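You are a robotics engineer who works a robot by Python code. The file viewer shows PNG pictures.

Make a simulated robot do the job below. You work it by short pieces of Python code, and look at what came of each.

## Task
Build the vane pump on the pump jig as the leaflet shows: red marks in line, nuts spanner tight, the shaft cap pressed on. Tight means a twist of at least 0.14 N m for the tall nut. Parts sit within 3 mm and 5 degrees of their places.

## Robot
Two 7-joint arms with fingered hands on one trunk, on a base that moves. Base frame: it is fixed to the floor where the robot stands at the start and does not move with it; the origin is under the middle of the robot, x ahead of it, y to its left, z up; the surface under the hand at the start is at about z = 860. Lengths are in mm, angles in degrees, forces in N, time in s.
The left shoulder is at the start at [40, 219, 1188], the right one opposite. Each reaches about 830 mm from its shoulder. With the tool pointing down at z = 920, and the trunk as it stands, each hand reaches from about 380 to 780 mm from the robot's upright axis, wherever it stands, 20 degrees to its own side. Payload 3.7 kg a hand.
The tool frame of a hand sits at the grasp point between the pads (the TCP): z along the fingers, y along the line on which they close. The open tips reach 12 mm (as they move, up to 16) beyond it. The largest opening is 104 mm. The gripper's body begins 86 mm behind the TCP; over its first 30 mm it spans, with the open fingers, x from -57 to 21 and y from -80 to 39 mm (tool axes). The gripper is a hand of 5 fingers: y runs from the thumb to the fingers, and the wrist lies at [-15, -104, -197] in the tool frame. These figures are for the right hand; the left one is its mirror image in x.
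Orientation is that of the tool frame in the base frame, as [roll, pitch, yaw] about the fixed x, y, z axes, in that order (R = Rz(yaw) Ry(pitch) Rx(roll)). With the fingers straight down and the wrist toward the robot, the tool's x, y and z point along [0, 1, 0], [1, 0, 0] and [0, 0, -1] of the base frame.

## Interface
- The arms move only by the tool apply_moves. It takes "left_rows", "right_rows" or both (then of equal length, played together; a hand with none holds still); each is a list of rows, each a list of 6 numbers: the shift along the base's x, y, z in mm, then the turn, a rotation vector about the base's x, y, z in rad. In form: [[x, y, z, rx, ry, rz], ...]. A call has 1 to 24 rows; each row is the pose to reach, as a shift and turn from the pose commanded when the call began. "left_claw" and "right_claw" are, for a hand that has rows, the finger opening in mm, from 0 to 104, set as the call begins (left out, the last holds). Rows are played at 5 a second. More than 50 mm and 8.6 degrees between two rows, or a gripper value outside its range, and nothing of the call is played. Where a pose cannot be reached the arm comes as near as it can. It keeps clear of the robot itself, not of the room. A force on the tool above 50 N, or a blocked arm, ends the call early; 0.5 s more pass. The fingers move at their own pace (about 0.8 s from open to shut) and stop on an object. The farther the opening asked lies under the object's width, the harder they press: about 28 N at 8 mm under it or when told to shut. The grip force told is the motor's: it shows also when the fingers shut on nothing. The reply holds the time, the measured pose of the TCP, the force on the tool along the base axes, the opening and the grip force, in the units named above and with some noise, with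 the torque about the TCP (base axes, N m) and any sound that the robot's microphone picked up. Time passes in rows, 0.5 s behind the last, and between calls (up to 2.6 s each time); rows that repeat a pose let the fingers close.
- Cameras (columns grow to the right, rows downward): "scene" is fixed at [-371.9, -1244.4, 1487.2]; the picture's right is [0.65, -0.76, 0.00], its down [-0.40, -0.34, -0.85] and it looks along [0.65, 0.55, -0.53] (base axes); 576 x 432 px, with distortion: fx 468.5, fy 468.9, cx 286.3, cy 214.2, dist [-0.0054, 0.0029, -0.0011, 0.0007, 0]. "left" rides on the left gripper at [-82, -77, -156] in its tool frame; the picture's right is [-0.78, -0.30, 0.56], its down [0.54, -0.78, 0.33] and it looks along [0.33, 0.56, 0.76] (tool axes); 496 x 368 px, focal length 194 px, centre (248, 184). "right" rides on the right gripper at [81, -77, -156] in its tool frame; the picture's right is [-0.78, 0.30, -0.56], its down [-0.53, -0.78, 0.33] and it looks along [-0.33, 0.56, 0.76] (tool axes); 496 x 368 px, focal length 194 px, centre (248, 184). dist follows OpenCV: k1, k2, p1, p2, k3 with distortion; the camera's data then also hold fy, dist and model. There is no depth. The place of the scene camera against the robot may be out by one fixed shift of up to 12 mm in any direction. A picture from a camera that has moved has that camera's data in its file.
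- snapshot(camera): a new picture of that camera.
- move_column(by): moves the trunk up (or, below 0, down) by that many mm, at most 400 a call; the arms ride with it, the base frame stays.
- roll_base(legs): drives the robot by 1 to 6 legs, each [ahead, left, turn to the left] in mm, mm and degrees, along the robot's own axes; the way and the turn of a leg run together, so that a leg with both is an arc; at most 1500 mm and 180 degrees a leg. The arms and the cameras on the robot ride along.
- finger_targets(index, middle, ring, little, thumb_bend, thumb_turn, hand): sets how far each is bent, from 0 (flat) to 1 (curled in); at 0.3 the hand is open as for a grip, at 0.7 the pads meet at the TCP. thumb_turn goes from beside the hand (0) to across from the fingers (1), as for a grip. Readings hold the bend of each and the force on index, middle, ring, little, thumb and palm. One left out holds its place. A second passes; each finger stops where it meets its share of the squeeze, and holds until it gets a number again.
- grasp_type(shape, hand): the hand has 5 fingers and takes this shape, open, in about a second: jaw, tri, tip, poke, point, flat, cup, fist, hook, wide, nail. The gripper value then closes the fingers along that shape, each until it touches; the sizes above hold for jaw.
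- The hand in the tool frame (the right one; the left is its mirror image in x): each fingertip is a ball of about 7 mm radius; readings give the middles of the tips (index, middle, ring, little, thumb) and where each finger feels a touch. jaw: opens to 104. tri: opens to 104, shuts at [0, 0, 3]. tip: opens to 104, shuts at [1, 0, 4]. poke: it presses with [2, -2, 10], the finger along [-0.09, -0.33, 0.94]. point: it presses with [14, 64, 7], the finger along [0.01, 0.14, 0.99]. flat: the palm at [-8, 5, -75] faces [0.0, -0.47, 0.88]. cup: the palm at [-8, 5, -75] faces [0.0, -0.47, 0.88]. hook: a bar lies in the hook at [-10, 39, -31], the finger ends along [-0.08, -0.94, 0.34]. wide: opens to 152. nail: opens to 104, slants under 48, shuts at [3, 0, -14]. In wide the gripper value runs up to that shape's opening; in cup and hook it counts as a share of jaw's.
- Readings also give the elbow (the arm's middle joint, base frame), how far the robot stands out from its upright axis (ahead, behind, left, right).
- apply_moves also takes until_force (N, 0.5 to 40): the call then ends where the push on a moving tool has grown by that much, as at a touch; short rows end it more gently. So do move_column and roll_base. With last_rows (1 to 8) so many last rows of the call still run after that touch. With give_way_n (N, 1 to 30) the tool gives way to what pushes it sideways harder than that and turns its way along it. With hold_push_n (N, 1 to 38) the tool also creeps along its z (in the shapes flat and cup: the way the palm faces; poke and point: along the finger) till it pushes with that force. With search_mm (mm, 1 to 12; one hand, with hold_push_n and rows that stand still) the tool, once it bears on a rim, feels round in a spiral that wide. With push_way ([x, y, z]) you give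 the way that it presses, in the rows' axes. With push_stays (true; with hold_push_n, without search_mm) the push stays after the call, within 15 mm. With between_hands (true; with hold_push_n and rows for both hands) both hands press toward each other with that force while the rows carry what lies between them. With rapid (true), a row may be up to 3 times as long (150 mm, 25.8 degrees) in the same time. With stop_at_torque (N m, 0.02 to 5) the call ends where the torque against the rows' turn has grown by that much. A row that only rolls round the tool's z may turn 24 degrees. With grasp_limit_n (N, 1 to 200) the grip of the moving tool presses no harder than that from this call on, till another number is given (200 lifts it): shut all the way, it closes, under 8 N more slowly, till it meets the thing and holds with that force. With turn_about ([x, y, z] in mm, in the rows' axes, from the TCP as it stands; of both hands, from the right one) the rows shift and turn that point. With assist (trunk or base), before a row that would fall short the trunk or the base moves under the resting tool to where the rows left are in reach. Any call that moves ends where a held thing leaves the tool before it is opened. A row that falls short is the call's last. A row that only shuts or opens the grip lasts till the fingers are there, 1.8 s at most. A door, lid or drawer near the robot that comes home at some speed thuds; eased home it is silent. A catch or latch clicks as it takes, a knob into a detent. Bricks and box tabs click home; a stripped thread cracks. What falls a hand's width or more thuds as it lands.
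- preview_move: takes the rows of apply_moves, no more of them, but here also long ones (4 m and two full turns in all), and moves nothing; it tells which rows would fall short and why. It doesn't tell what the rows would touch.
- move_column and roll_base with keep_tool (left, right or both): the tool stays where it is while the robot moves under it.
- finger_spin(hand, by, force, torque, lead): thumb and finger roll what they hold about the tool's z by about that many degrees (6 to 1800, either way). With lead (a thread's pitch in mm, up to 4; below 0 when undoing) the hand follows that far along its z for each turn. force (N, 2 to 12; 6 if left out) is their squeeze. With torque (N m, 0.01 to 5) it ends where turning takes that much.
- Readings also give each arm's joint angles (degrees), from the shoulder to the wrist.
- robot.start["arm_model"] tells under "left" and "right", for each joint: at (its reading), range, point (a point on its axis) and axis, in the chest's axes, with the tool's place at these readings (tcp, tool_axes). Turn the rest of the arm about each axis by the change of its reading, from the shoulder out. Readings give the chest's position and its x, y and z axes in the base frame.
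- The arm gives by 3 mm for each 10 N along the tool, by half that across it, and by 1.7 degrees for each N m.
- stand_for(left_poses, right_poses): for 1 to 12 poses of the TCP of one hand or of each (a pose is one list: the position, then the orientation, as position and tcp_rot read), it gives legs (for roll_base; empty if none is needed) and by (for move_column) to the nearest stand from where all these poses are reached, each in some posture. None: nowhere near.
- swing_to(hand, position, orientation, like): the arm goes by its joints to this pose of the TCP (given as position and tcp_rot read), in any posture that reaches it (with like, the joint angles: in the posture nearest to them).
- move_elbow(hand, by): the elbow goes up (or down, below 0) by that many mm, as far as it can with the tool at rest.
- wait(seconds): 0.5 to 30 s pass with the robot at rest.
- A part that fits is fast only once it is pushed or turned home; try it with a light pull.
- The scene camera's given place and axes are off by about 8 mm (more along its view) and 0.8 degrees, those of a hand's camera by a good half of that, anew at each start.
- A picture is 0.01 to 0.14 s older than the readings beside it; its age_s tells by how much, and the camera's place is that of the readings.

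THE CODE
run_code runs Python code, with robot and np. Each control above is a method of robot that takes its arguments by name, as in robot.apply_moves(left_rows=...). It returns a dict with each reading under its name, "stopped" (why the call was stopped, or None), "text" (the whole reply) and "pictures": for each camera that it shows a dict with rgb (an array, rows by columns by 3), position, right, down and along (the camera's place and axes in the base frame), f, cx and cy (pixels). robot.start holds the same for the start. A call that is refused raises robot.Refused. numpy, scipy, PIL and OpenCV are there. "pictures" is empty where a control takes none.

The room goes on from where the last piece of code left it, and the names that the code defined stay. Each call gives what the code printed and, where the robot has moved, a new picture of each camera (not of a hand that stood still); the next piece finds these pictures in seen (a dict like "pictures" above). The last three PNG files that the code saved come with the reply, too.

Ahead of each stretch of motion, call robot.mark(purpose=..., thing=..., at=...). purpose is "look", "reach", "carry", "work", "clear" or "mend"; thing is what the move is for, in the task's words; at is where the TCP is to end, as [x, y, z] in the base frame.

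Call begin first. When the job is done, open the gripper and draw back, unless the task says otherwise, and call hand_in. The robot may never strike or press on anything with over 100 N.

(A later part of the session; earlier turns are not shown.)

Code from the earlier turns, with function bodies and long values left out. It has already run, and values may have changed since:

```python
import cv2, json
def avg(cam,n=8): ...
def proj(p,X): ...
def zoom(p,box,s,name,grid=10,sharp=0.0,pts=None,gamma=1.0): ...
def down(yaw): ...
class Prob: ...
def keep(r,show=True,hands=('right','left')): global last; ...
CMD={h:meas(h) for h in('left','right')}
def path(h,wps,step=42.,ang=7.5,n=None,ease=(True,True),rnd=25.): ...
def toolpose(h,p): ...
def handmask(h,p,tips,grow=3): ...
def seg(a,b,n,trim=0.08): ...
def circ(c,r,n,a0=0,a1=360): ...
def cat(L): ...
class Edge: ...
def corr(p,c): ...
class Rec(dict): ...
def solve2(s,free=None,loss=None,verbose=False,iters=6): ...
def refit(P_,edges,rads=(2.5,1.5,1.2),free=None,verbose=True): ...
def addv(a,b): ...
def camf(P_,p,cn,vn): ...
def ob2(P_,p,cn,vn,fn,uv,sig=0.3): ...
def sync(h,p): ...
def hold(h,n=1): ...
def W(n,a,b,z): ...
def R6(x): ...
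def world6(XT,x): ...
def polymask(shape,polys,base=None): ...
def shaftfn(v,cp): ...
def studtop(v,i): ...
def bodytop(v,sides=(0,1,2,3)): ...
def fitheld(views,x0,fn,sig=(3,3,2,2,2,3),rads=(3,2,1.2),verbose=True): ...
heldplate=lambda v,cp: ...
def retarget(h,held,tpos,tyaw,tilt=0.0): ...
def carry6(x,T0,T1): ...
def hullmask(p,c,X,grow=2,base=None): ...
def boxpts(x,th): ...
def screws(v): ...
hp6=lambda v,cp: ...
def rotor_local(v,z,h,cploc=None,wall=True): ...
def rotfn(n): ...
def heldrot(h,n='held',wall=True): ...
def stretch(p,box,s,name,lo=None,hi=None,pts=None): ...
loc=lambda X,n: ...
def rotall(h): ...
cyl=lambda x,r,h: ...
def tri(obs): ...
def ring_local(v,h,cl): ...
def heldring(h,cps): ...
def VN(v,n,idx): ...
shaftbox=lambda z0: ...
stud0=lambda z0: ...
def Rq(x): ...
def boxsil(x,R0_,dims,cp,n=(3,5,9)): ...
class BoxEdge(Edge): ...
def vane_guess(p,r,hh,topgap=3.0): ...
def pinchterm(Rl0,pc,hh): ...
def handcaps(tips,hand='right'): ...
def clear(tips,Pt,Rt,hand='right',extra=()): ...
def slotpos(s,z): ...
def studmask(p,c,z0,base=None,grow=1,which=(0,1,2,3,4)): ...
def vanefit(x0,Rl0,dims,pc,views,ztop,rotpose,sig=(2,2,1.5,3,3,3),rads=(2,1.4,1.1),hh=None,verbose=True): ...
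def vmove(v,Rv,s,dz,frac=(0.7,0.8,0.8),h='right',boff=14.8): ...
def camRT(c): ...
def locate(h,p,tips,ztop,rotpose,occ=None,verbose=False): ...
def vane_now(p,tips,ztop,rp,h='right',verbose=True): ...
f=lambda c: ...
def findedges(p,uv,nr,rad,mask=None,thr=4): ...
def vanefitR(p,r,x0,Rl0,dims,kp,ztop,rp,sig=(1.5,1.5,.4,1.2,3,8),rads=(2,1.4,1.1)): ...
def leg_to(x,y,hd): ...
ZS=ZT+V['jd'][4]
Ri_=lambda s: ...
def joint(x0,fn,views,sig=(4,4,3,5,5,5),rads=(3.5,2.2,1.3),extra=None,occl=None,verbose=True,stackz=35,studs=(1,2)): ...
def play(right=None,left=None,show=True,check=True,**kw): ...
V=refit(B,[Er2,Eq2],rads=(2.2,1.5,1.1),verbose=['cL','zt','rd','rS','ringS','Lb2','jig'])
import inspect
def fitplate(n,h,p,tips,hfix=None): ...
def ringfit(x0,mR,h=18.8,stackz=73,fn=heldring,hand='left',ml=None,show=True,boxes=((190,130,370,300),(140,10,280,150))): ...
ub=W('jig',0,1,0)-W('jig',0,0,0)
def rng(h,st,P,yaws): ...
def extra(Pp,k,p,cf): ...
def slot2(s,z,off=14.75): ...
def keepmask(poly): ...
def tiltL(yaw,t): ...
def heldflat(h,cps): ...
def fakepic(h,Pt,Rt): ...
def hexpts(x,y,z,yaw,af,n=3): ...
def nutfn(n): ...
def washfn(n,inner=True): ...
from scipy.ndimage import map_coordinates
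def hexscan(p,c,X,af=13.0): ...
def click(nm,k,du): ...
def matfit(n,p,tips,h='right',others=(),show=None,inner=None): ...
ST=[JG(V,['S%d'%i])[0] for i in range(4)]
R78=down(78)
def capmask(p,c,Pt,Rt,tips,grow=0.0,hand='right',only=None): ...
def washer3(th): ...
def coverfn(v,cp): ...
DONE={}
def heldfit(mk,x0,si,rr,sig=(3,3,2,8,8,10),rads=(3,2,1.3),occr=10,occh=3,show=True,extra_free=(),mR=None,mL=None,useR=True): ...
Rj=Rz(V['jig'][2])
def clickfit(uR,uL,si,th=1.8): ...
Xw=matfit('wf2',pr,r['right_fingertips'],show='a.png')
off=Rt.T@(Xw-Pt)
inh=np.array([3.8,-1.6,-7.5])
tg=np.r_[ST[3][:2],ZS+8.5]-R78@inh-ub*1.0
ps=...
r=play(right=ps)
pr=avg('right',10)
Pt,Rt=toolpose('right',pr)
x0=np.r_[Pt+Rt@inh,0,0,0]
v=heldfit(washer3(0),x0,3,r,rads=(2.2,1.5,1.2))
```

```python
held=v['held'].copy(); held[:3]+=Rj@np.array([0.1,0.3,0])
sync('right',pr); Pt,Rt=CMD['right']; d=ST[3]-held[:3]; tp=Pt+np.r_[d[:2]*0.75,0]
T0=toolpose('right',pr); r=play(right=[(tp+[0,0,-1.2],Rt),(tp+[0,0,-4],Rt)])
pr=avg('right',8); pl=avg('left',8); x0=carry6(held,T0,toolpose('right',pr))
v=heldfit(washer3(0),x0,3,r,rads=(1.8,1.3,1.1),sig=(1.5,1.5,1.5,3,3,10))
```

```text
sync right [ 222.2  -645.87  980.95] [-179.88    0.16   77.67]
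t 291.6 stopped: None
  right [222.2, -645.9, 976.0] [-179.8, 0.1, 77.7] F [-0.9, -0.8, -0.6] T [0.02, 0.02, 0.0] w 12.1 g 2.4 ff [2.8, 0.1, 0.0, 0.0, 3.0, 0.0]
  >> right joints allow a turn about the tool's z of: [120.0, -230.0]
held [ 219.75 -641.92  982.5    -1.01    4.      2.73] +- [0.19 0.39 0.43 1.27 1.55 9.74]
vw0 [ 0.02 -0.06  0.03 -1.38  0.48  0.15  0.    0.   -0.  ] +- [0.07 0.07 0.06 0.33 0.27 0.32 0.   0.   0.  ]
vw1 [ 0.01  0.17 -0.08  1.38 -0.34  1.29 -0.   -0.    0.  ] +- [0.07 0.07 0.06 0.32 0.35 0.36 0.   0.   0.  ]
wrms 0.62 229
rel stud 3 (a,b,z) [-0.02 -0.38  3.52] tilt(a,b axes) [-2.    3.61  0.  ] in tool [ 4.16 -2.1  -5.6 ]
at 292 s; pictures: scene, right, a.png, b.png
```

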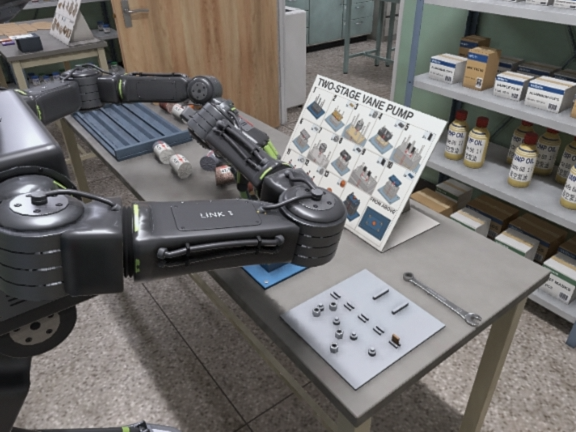

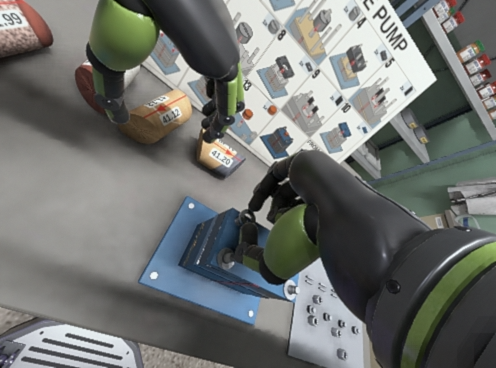

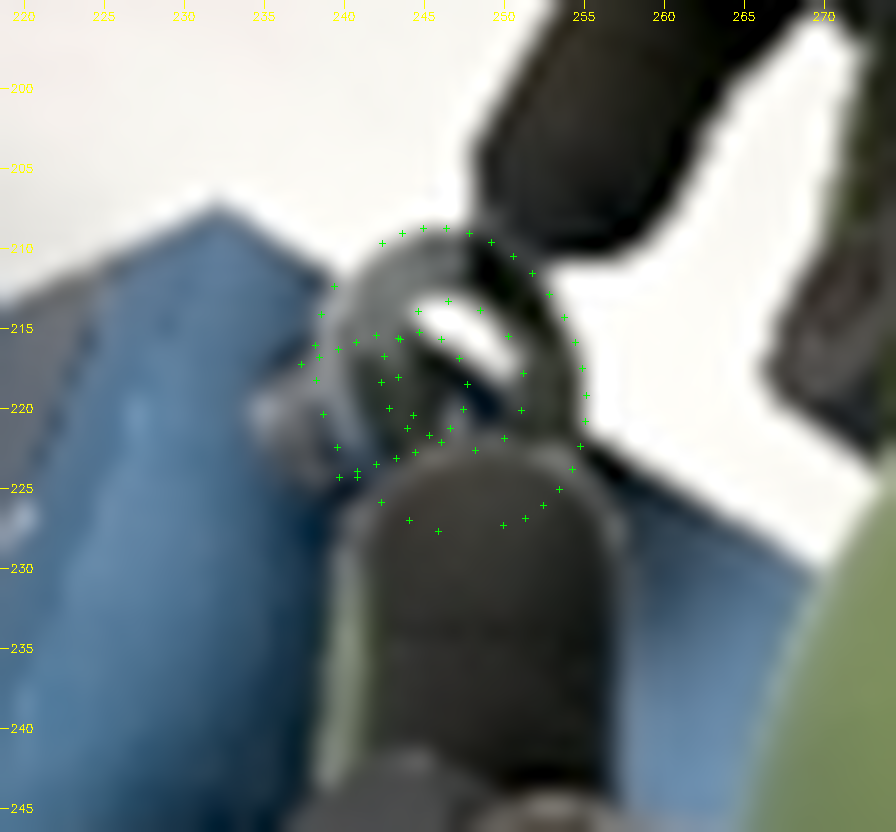

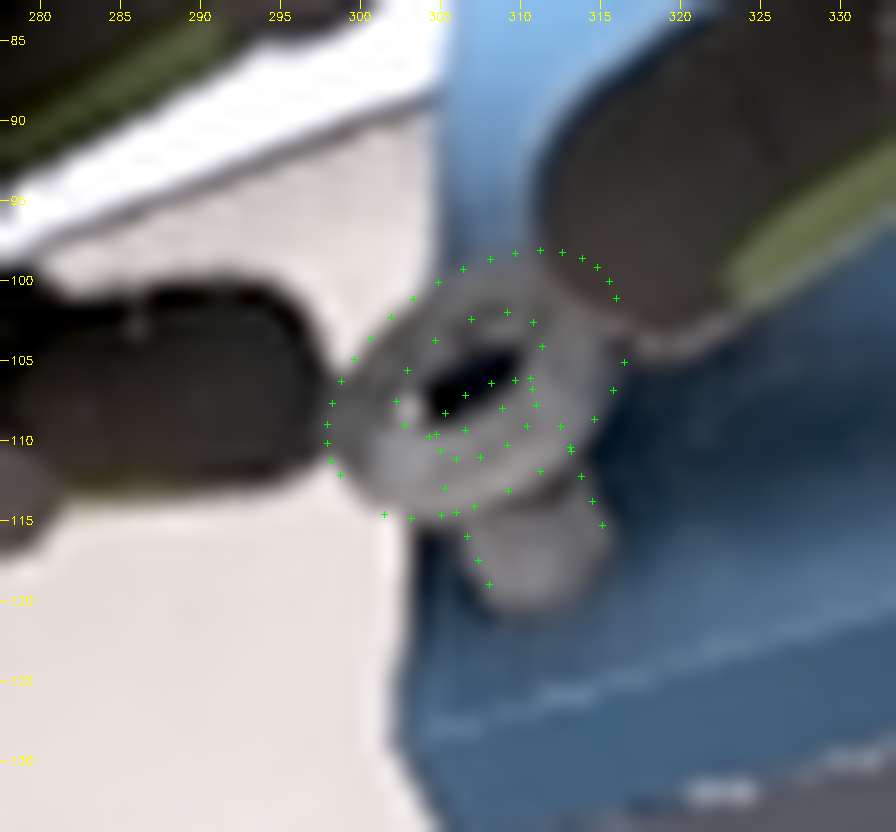

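```python
sync('right',pr); Pt,Rt=CMD['right']
T0=toolpose('right',pr); r=play(right=[(Pt+[0,0,-z],Rt) for z in (2,4.5,7,9)],until_force=2.5); print(r['right_fingertips'],r.get('right_touch'))
pr=avg('right',8); pl=avg('left',8); print(toolpose('right',pr)[0]-T0[0])
stretch(pr,(218,198,274,250),16,'a.png'); stretch(pl,(282,88,338,140),16,'b.png')
```

```text
sync right [ 220.89 -646.43  976.9 ] [-179.83    0.1    77.71]
t 292.7 stopped: None
  right [219.0, -647.3, 967.5] [-179.8, 0.1, 77.7] F [0.7, -1.5, 2.4] T [0.04, 0.07, 0.01] w 11.4 g 3.2 ff [3.1, 0.1, 0.1, 0.1, 4.3, 0.0]
  >> right joints allow a turn about the tool's z of: [120.0, -230.0]
[[4.1, 12.6, -14.2], [-8.5, -2.7, -53.1], [-24.6, -5.8, -60.7], [-35.8, -7.2, -67.2], [2.5, -14.5, -15.0]] [[3.4, 7.0, -8.0], None, None, None, [2.8, -9.5, -9.0]]
[-0.51 -0.16 -9.  ]
at 293 s; pictures: scene, right, a.png, b.png
```

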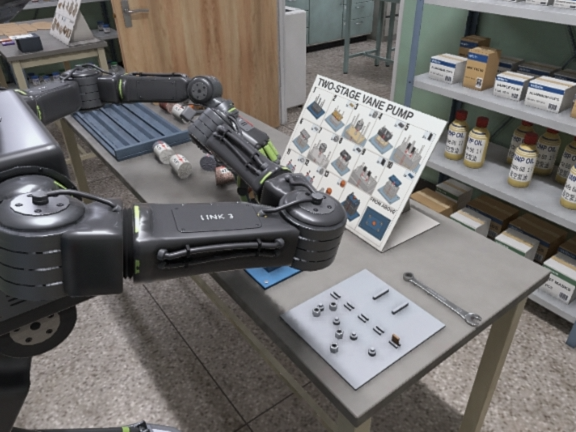

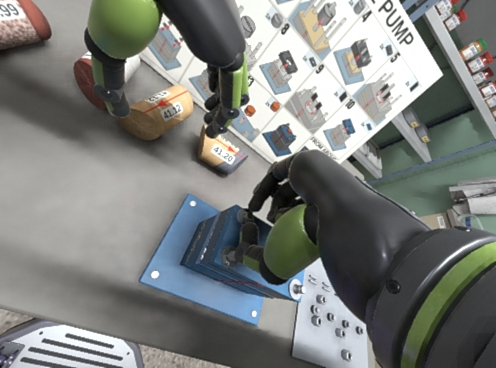

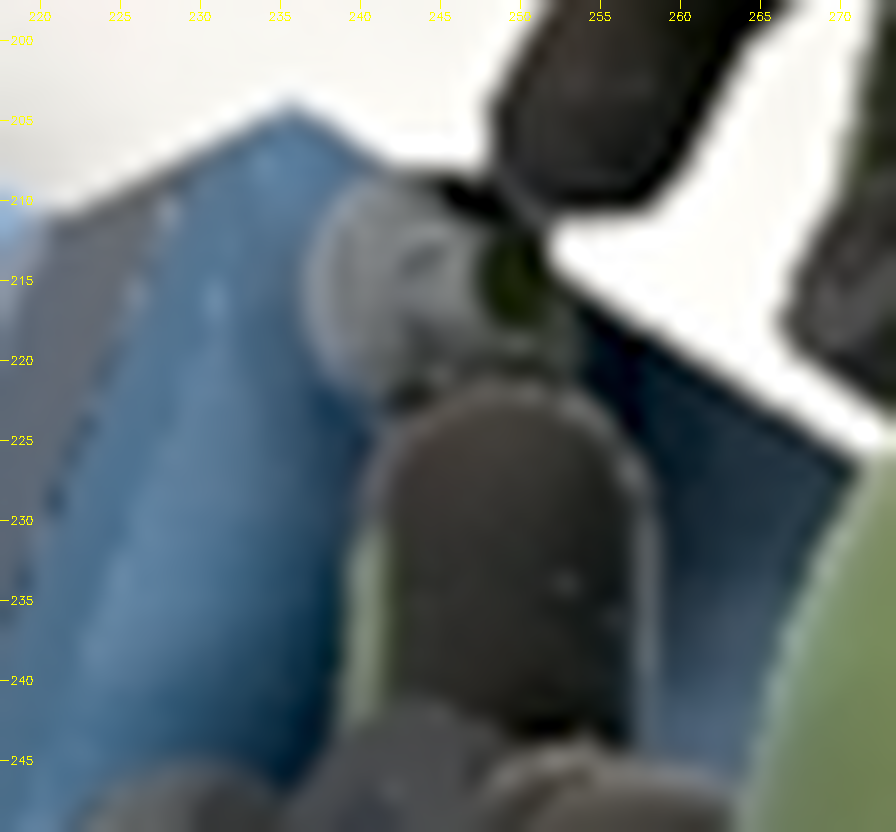

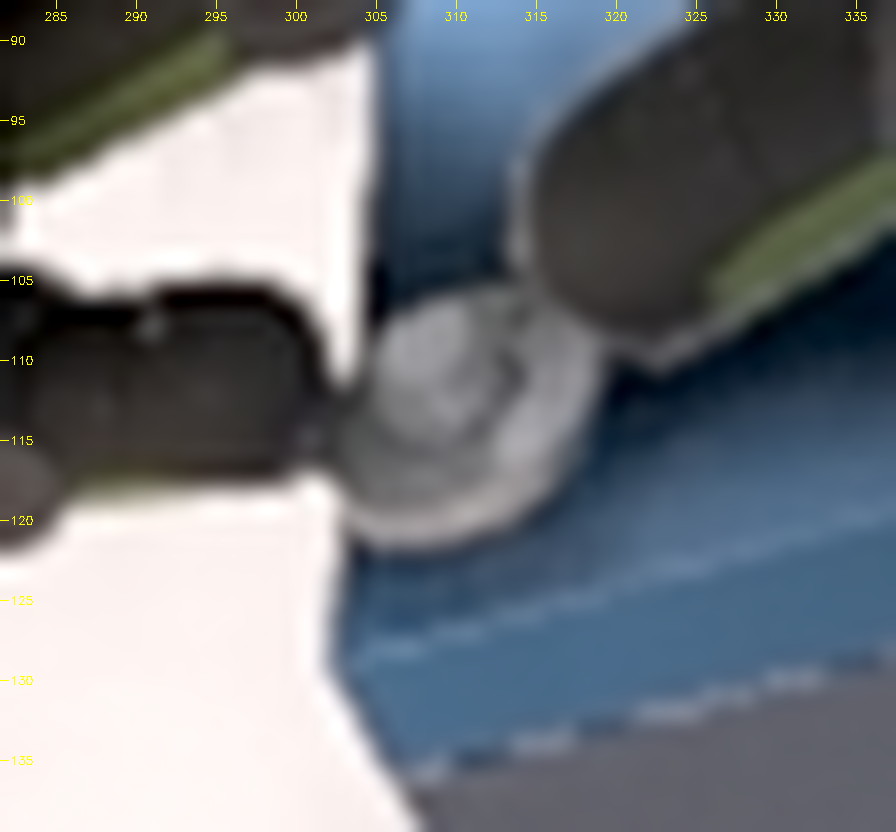

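```python
sync('right',pr); Pt,Rt=CMD['right']
robot.mark(purpose='clear',thing='washer',at=[190.,-740.,1004.])
sv=CMD['right']; CMD['right']=(Pt+[0,0,4],Rt)
ps=path('right',[(np.r_[Pt[:2],996],None),(np.array([180,-760,1004.]),80)],step=36,rnd=8); CMD['right']=sv
ps=[(Pt,Rt),(Pt,Rt),(Pt+[0,0,4],Rt)]+ps
r=play(right=ps,right_claw=27)
yC=V['nC'][3]+30; Rw_=down(yC); pw=np.r_[V['nC'][:2],897]-Rw_@np.array([0.6,-0.5,0])
robot.mark(purpose='reach',thing='nut',at=[float(pw[0]),float(pw[1]),877.])
r=keep(robot.grasp_type(shape='tip',hand='right'),hands=('right',))
ps=path('right',[(np.r_[pw[:2],928],yC),(pw,yC)],step=38,rnd=10)
r=play(right=ps,right_claw=21); print(r['right_fingertips'])
pr=avg('right',12); pl=avg('left',12); DONE[3]=3; L_wash=pl
Xn=matfit('nC',pr,r['right_fingertips'],show='a.png'); zoom(pl,(290,30,390,135),10,'b.png',gamma=0.9)
```

```text
sync right [ 220.39 -646.6   967.9 ] [-179.8     0.06   77.64]
t 296.0 stopped: None
  right [181.2, -759.4, 1003.5] [179.7, -0.1, 80.1] F [0.2, -0.3, -0.9] T [0.0, -0.04, -0.02] w 28.8 g 0.2 ff [0.0, 0.0, 0.0, 0.0, 0.1, 0.0]
  >> right joints allow a turn about the tool's z of: [130.0, -230.0]
t 296.9 stopped: None
  right [181.2, -759.1, 1003.3] [179.7, -0.1, 80.1] F [-0.3, 0.1, -0.2] T [-0.01, 0.05, -0.03] w 97.5 g 0.2 ff [0.0, 0.0, 0.1, 0.0, 0.1, 0.1]
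t 299.9 stopped: None
  right [110.6, -933.3, 894.5] [180.0, 0.1, 83.4] F [-0.5, 0.6, 0.1] T [0.04, 0.02, -0.03] w 20.5 g 0.1 ff [0.1, 0.0, 0.0, 0.1, 0.0, 0.0]
  >> right joints allow a turn about the tool's z of: [120.0, -210.0]
[[0.2, 16.6, 3.5], [-8.9, -3.5, -47.0], [-24.5, -7.4, -55.6], [-37.4, -8.1, -62.3], [-0.6, -19.5, 2.4]]
nC [ 110.46 -931.18  874.78   53.16] +- [0.23 0.23 0.3  2.78]
wrms 0.77 20
nC in tool [-0.13 -0.5  20.85]
at 300 s; pictures: scene, right, a.png, b.png
```

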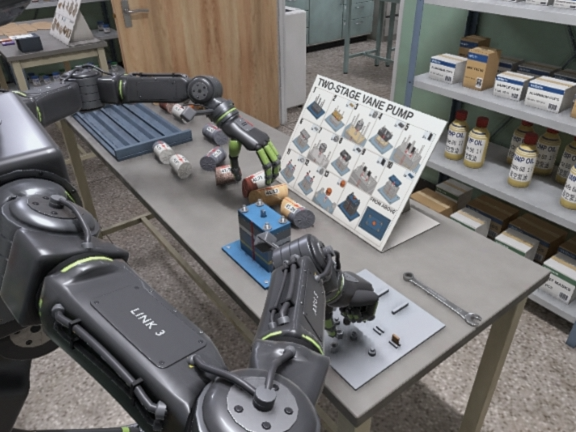

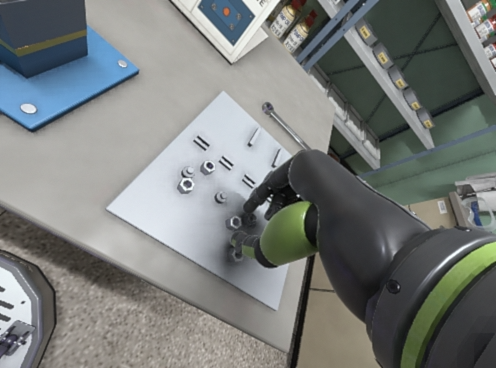

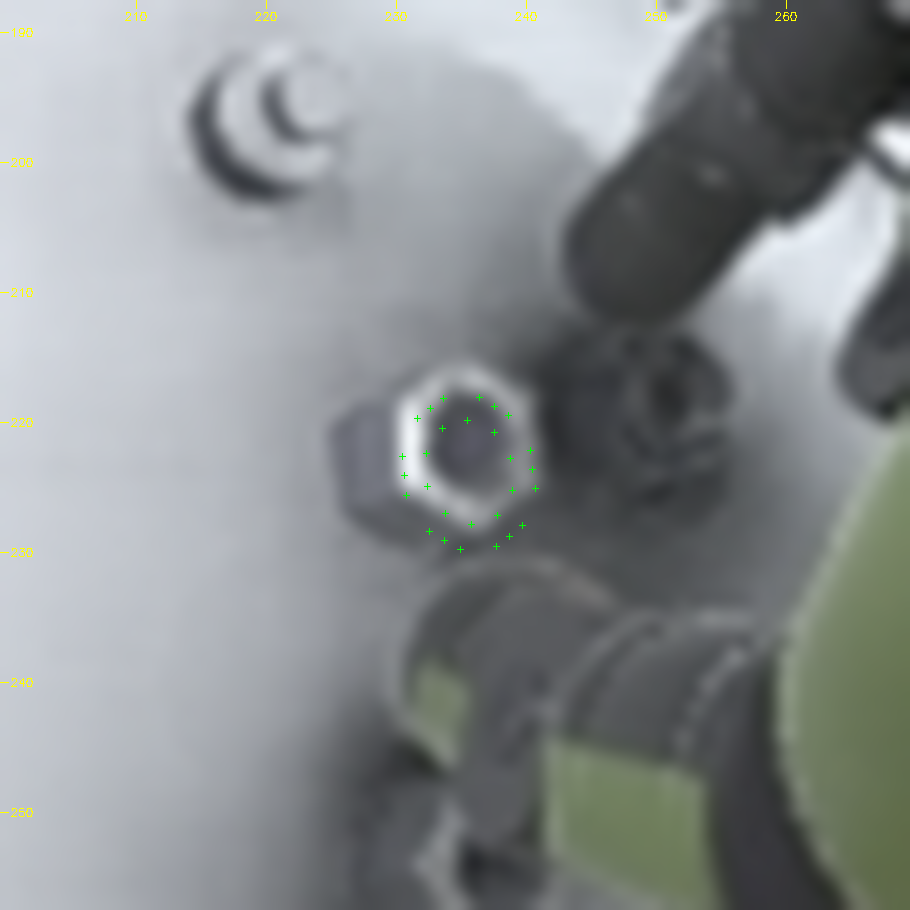

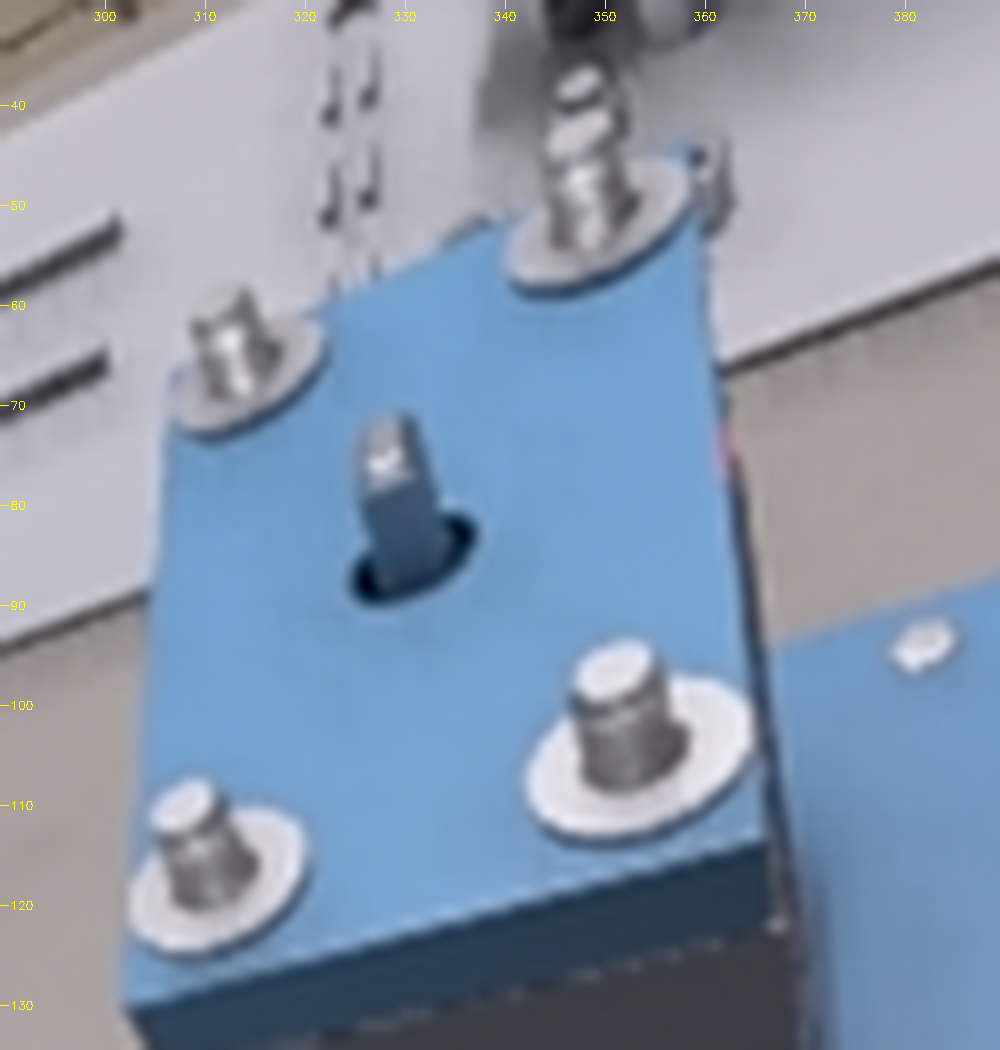

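```python
def matfit(n,p,tips,h='right',show=None,inner=None,rng_=4.0):
    Pp=Prob(); Pp.v=dict(V); cn='cR' if h=='right' else 'cL'; cf=camf(Pp,p,cn,'vw0'); c=corr(p,V[cn])
    isn=n[0]=='n'; fn=nutfn(n) if isn else washfn(n,n[1]=='f' if inner is None else inner)
    g=cv2.GaussianBlur(p['rgbf'].mean(2),(0,0),0.5); hm=handmask(h,p,tips,0); best=[]
    X0,T0_=fn(V,None); N=np.cross(T0_,[0,0,1.])
    for dx in np.arange(-rng_,rng_+.01,0.4):
        for dy in np.arange(-rng_,rng_+.01,0.4):
            X=X0+[dx,dy,0]; a=proj(c,X+0.7*N); b=proj(c,X-0.7*N)
            d=map_coordinates(g,a[:,::-1].T,order=1)-map_coordinates(g,b[:,::-1].T,order=1); ok=map_coordinates(hm,a[:,::-1].T,order=0)==0
            if isn: s=np.r_[np.clip(-d[:18],-15,40),np.clip(d[18:],-15,40)*1.5]
            else: s=np.clip(np.abs(d),0,25)
            best.append((float((s*ok).sum()),dx,dy))
    _,dx,dy=max(best); x0=V[n].copy(); x0[:2]+=[dx,dy]
    Pp.add(n,x0,(3,3,0.3,3) if isn else (3,3,0.3))
    e=Edge(p,cf,fn,handmask(h,p,tips,1)); v=refit(Pp,[e],rads=(1.2,1.1),free=[n])
    Pt,Rt=toolpose(h,p); print(n,'in tool',Rt.T@(v[n][:3]-Pt))
    if show:
        c=cf(v); u=proj(c,v[n][None,:3])[0]; zoom(p,(u[0]-35,u[1]-35,u[0]+35,u[1]+35),13,show,gamma=0.8,pts=proj(c,fn(v,None)[0]))
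    return v[n]
Xn=matfit('nC',pr,r['right_fingertips'],show='a.png')
```

```text
nC [ 112.75 -930.41  874.8    53.2 ] +- [0.18 0.21 0.3  2.65]
wrms 0.441 28
nC in tool [ 0.89  1.69 20.83]
at 300 s; pictures: a.png
```

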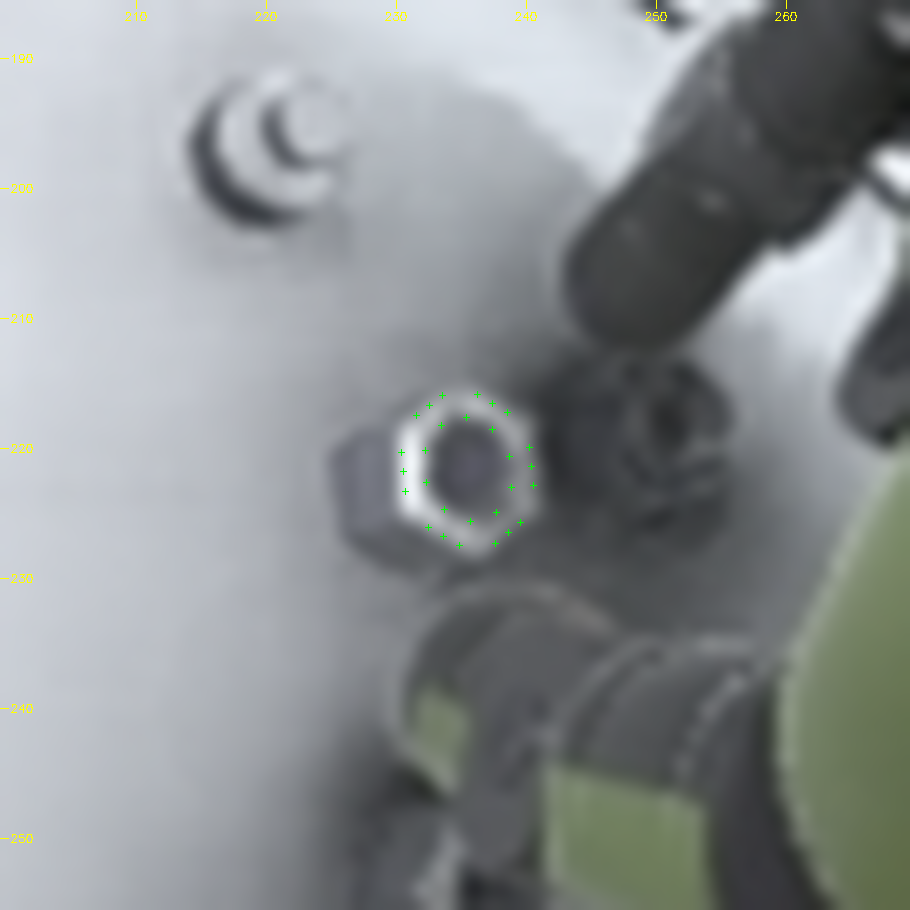

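```python
sync('right',pr); Pt,Rt=CMD['right']; V['nC']=Xn.copy()
pk=np.r_[Xn[:2],876.6]-Rt@np.array([0.5,-0.8,0]); pk[:2]=Pt[:2]+(pk[:2]-Pt[:2])*0.7
r=play(right=[(np.r_[pk[:2],z],Rt) for z in (891,884,879,876.6)]); print(r['right_fingertips'],r.get('right_touch'))
pr=avg('right',8); Xn=matfit('nC',pr,r['right_fingertips'],show='a.png')
```

```text
sync right [ 110.94 -931.09  895.63] [179.92   0.03  83.41]
t 301.2 stopped: None
  right [111.3, -931.2, 877.4] [179.9, 0.1, 83.4] F [0.3, 0.8, 0.0] T [0.02, -0.02, 0.03] w 20.6 g 0.1 ff [0.0, 0.1, 0.0, 0.1, 0.0, 0.1]
  >> right joints allow a turn about the tool's z of: [120.0, -210.0]
[[0.2, 16.6, 3.5], [-8.9, -3.5, -47.0], [-24.5, -7.4, -55.6], [-37.4, -8.1, -62.3], [-0.6, -19.5, 2.4]] None
nC [ 112.86 -932.4   874.85   53.54] +- [0.22 0.24 0.3  2.74]
wrms 0.598 21
nC in tool [-0.41  0.03  3.54]
at 301 s; pictures: scene, right, a.png
```

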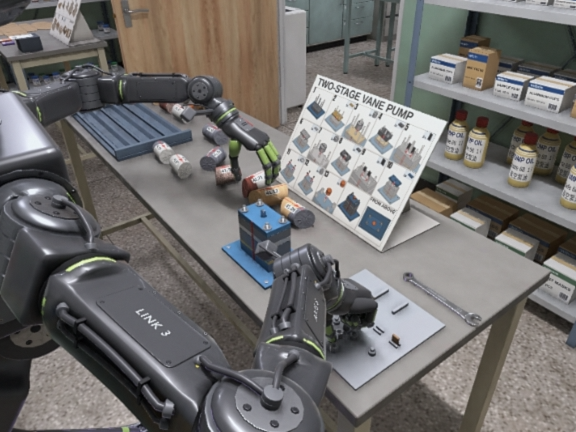

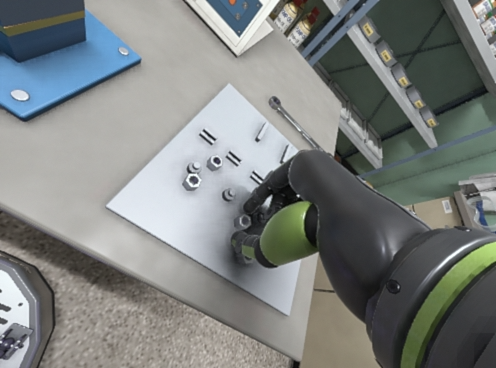

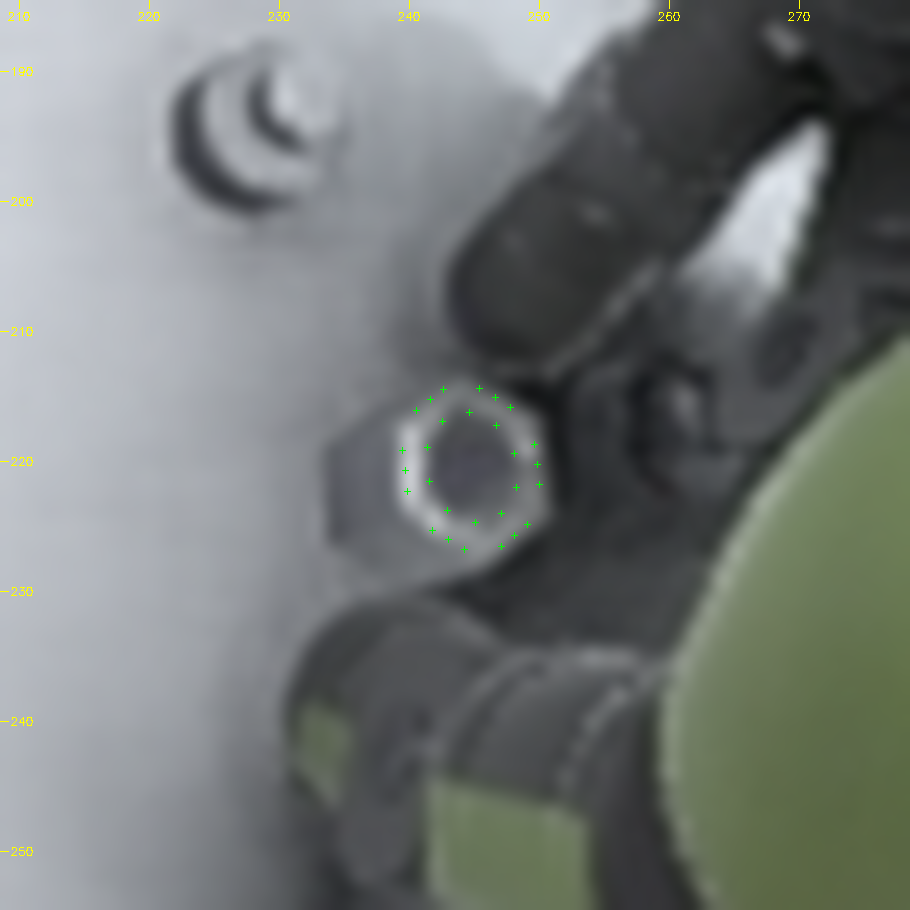

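```python
sync('right',pr); Pt,Rt=CMD['right']; sh=Rt@np.array([-0.5,0.3,0])
r=play(right=[(Pt+sh+[0,0,-z],Rt) for z in (1,2,3)],until_force=1.5); print(r['right_fingertips'],r.get('right_touch'))
r=play(right=hold('right',4),right_claw=0,grasp_limit_n=7); print(r['right_fingertips'],r.get('right_touch'))
pr=avg('right',8); V['nC']=Xn.copy(); Xn=matfit('nC',pr,r['right_fingertips'],show='a.png',rng_=2.5); print(toolpose('right',pr)[0])
```

```text
sync right [ 112.88 -931.97  878.39] [179.93   0.15  83.34]
t 302.1 stopped: stopped in row 2 (right hand): the force on the tool changed by as much as was asked; the commanded pose now lies on the row's line, as far along as the tool got
  right [111.5, -931.1, 877.3] [180.0, 0.1, 83.4] F [0.5, -0.4, -0.1] T [-0.02, 0.01, -0.01] w 20.1 g 0.1 ff [0.0, 0.0, 0.0, 0.1, 0.7, 0.1]
  >> right joints allow a turn about the tool's z of: [120.0, -210.0] | stopped in row 2 (right hand): the force on the tool changed by as much as was asked; the commanded pose now lies on the row's line, as far along as the tool got
[[0.2, 16.6, 3.5], [-8.9, -3.5, -47.0], [-24.5, -7.4, -55.6], [-37.4, -8.1, -62.3], [-0.6, -19.5, 2.4]] [None, None, None, None, [3.4, -21.6, 13.2]]
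t 304.0 stopped: None
  right [111.7, -931.5, 878.1] [180.0, 0.1, 83.4] F [0.2, 0.4, 0.0] T [-0.02, -0.01, 0.0] w 10.3 g 7.3 ff [6.5, 0.1, 0.0, 0.0, 6.0, 0.0]
  >> right joints allow a turn about the tool's z of: [120.0, -210.0]
[[1.6, 10.9, 3.8], [-9.7, -2.7, -56.6], [-25.4, -5.6, -63.3], [-35.7, -7.3, -68.6], [-0.6, -12.8, 2.1]] [[0.7, 7.0, 4.1], None, None, None, [0.0, -7.0, 3.0]]
nC [ 112.96 -931.88  874.85   53.98] +- [0.49 0.29 0.3  2.9 ]
wrms 0.407 8
nC in tool [1.38 0.09 2.42]
[ 112.7  -933.24  877.28]
at 304 s; pictures: scene, right, a.png
```

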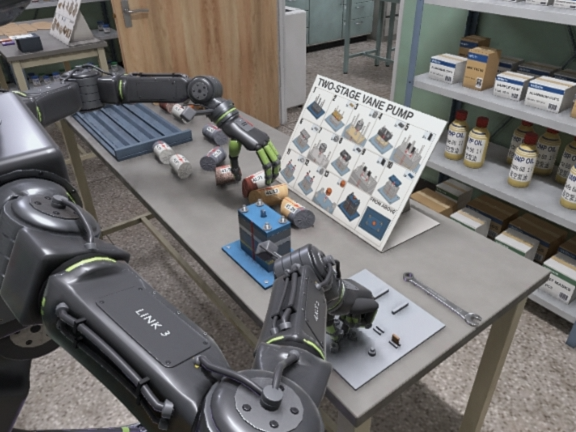

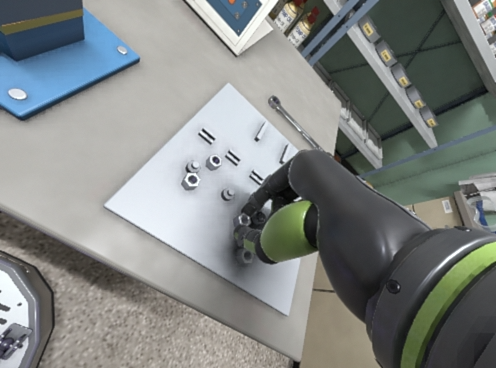

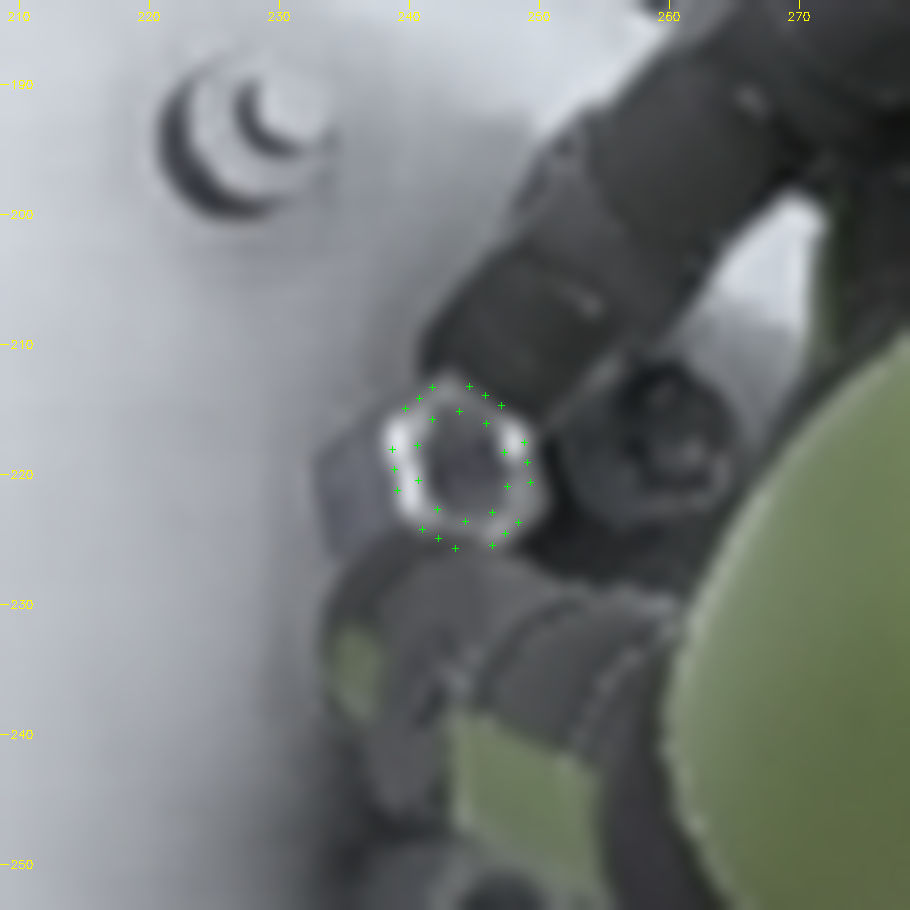

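```python
sync('right',pr); Pt,Rt=CMD['right']; inh=np.array([0.8,0.0,2.4])
tg=np.r_[ST[0][:2],999]-R78@np.array([inh[0],inh[1],0])
sv=CMD['right']; CMD['right']=(Pt+[0,0,8],Rt)
ps=path('right',[(np.r_[Pt[:2],908],None),(np.array([155,-785,1010.]),80),(np.r_[tg[:2],1015],78),(tg,78)],step=38,rnd=10); CMD['right']=sv
ps=[(Pt+[0,0,3],Rt),(Pt+[0,0,8],Rt)]+ps
robot.mark(purpose='carry',thing='nut',at=[float(tg[0]),float(tg[1]),990.])
r=play(right=ps); print(r['right_fingertips'],r.get('right_touch'))
pr=avg('right',10); pl=avg('left',10)
stretch(pr,(216,196,272,248),16,'a.png'); stretch(pl,(322,55,382,115),15,'b.png')
```

```text
sync right [ 112.7  -933.24  877.28] [179.88   0.09  83.26]
t 307.9 stopped: None
  right [183.7, -633.6, 999.3] [179.8, 0.1, 78.3] F [0.1, 0.2, -0.2] T [0.01, 0.01, 0.02] w 10.3 g 6.6 ff [5.9, 0.0, 0.0, 0.0, 5.9, 0.0]
  >> right joints allow a turn about the tool's z of: [110.0, -240.0]
[[1.6, 10.9, 3.8], [-9.2, -2.3, -59.4], [-24.7, -4.3, -66.9], [-36.5, -6.0, -70.7], [-0.6, -12.8, 2.1]] [[1.2, 7.0, 4.6], None, None, None, [0.2, -6.5, 3.5]]
at 308 s; pictures: scene, right, a.png, b.png
```

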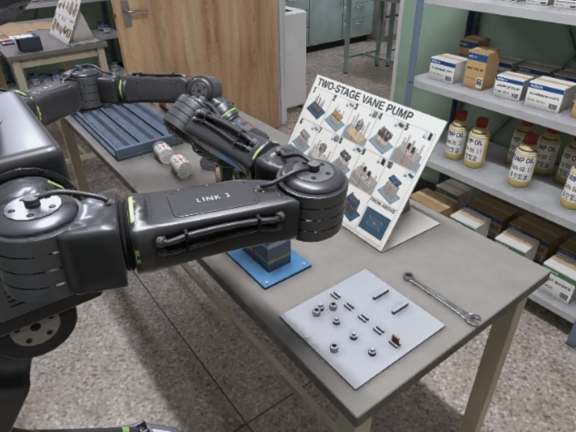

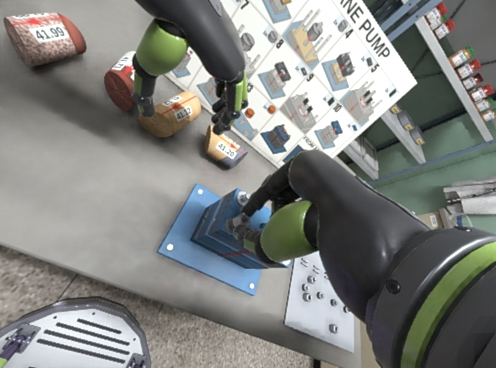

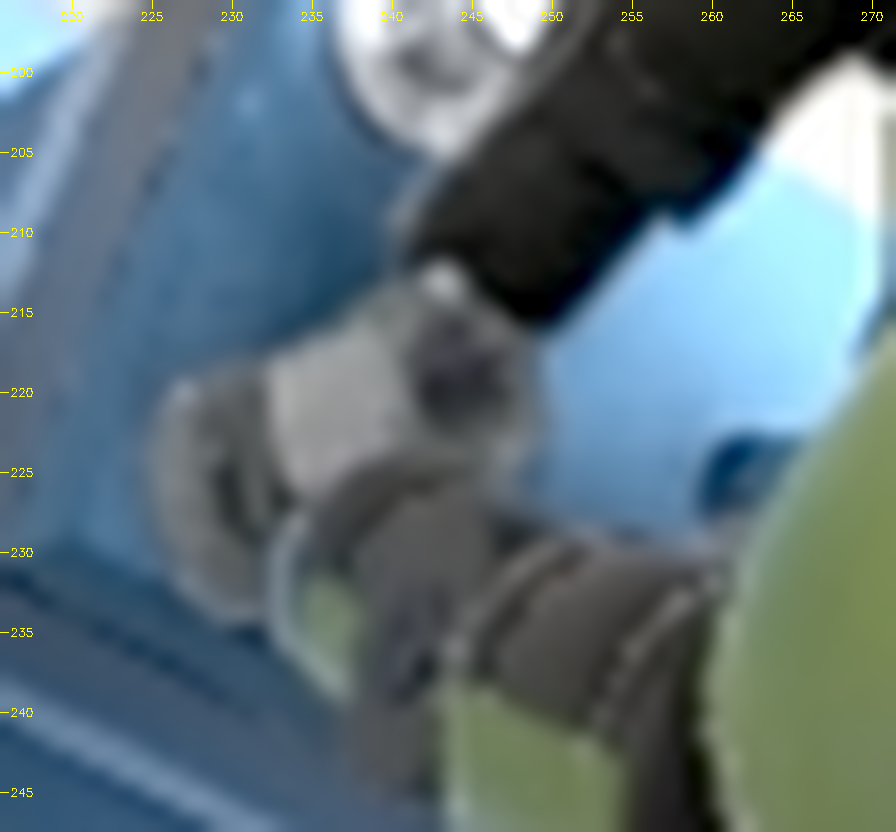

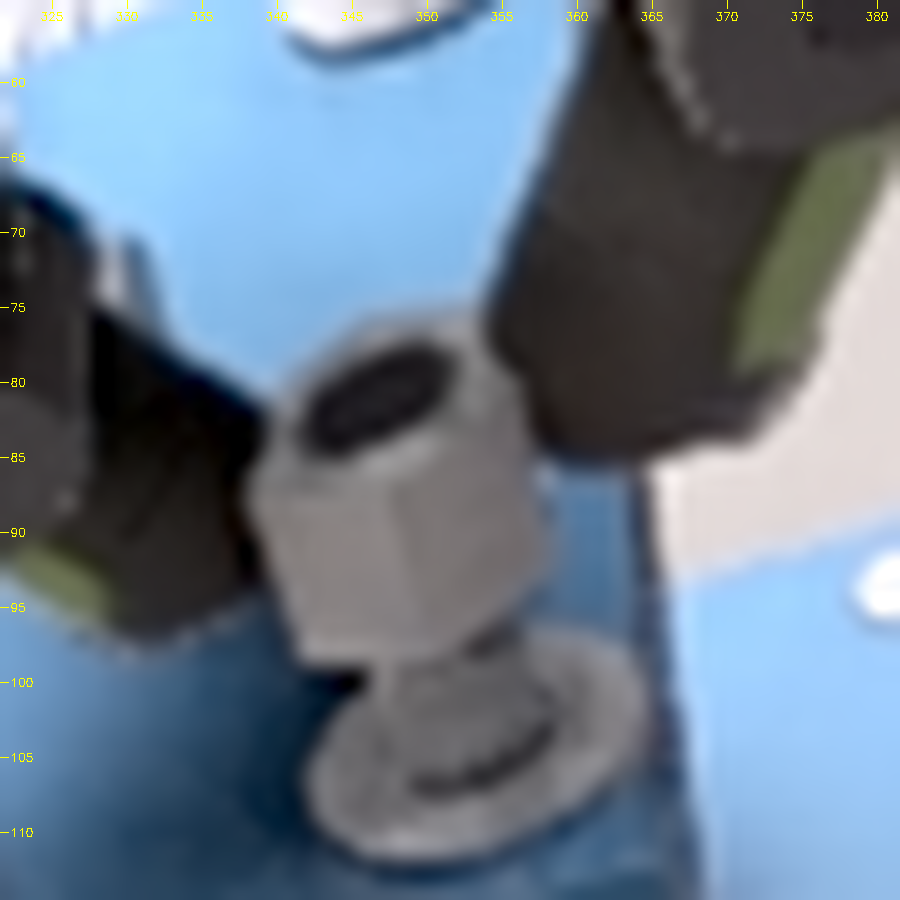

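```python
V['nh']=np.array([12.0])
def nut3(cp0,x0):
    cl=R6(x0).T@(cp0-x0[:3]); az=np.degrees(np.arctan2(cl[1],cl[0]))
    vis=[np.cos(np.radians(60*i-az))>0.12 for i in range(6)]
    def f(v,cp):
        af=v['nd'][0]; h=v['nh'][0]; R_=af/np.sqrt(3); C=lambda k,z:(R_*np.cos(np.radians(60*k-30)),R_*np.sin(np.radians(60*k-30)),z)
        L=[circ((0,0,0),v['nd'][1],12)]
        for i in range(6):
            L.append(seg(C(i,-h),C(i+1,-h),4,.22) if vis[i] else seg(C(i,0),C(i+1,0),3,.28))
            if vis[i]!=vis[i-1]: L.append(seg(C(i,0),C(i,-h),6,.15))
        return world6(cat(L),v['held'])
    return f
def clickfit(uR,uL,si):
    cR_=corr(pr,V['cR']+v['vw0']); cL_=corr(pl,V['cL']+v['vw1'])
    X,e=tri([(cR_,np.array(uR,float)),(cL_,np.array(uL,float))]); print('click',np.round(X,2),e,'rel',Rj.T@(X-ST[si]))
    return X
v['vw0']=np.zeros(9)
X=clickfit((244.3,219),(346.8,81.2),0)
x0=np.r_[X,0,0,78+90-180+0]
src=inspect.getsource(heldfit).replace("Pp.add('wt',V['wt'],(0.5,));","Pp.add('wt',V['wt'],(0.5,)); Pp.add('nh',V['nh'],(1.5,)); Pp.add('nd',V['nd'],(0.6,0.3));")
exec(src)
v=heldfit(nut3,x0,0,r,rads=(2.0,1.4,1.1),sig=(1.5,1.5,1.5,5,5,10),occr=8.5,occh=12,extra_free=['nh','nd'])
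```

```text
click [ 184.   -629.92  996.82] [[-1.19, 0.86], [-1.7, -0.73]] rel [ 0.58  3.91 17.85]
nd [13.02  4.02] +- [0.18 0.12]
nh [12.09] +- [0.27]
held [ 183.67 -630.65  996.79   -0.71    3.32  -11.6 ] +- [0.15 0.46 0.39 1.54 1.24 2.38]
vw0 [-0.03 -0.12  0.03 -0.25  1.15 -0.07  0.    0.   -0.  ] +- [0.09 0.08 0.08 0.42 0.43 0.55 0.   0.   0.  ]
vw1 [ 0.08  0.11 -0.1  -0.28 -0.51 -0.3  -0.   -0.    0.  ] +- [0.07 0.08 0.06 0.31 0.34 0.36 0.   0.   0.  ]
wrms 0.543 191
rel stud 0 (a,b,z) [ 0.42  3.13 17.81] tilt(a,b axes) [-0.73  3.31 -0.  ] in tool [ 1.58 -1.24  2.17]
at 308 s; pictures: a.png, b.png
```

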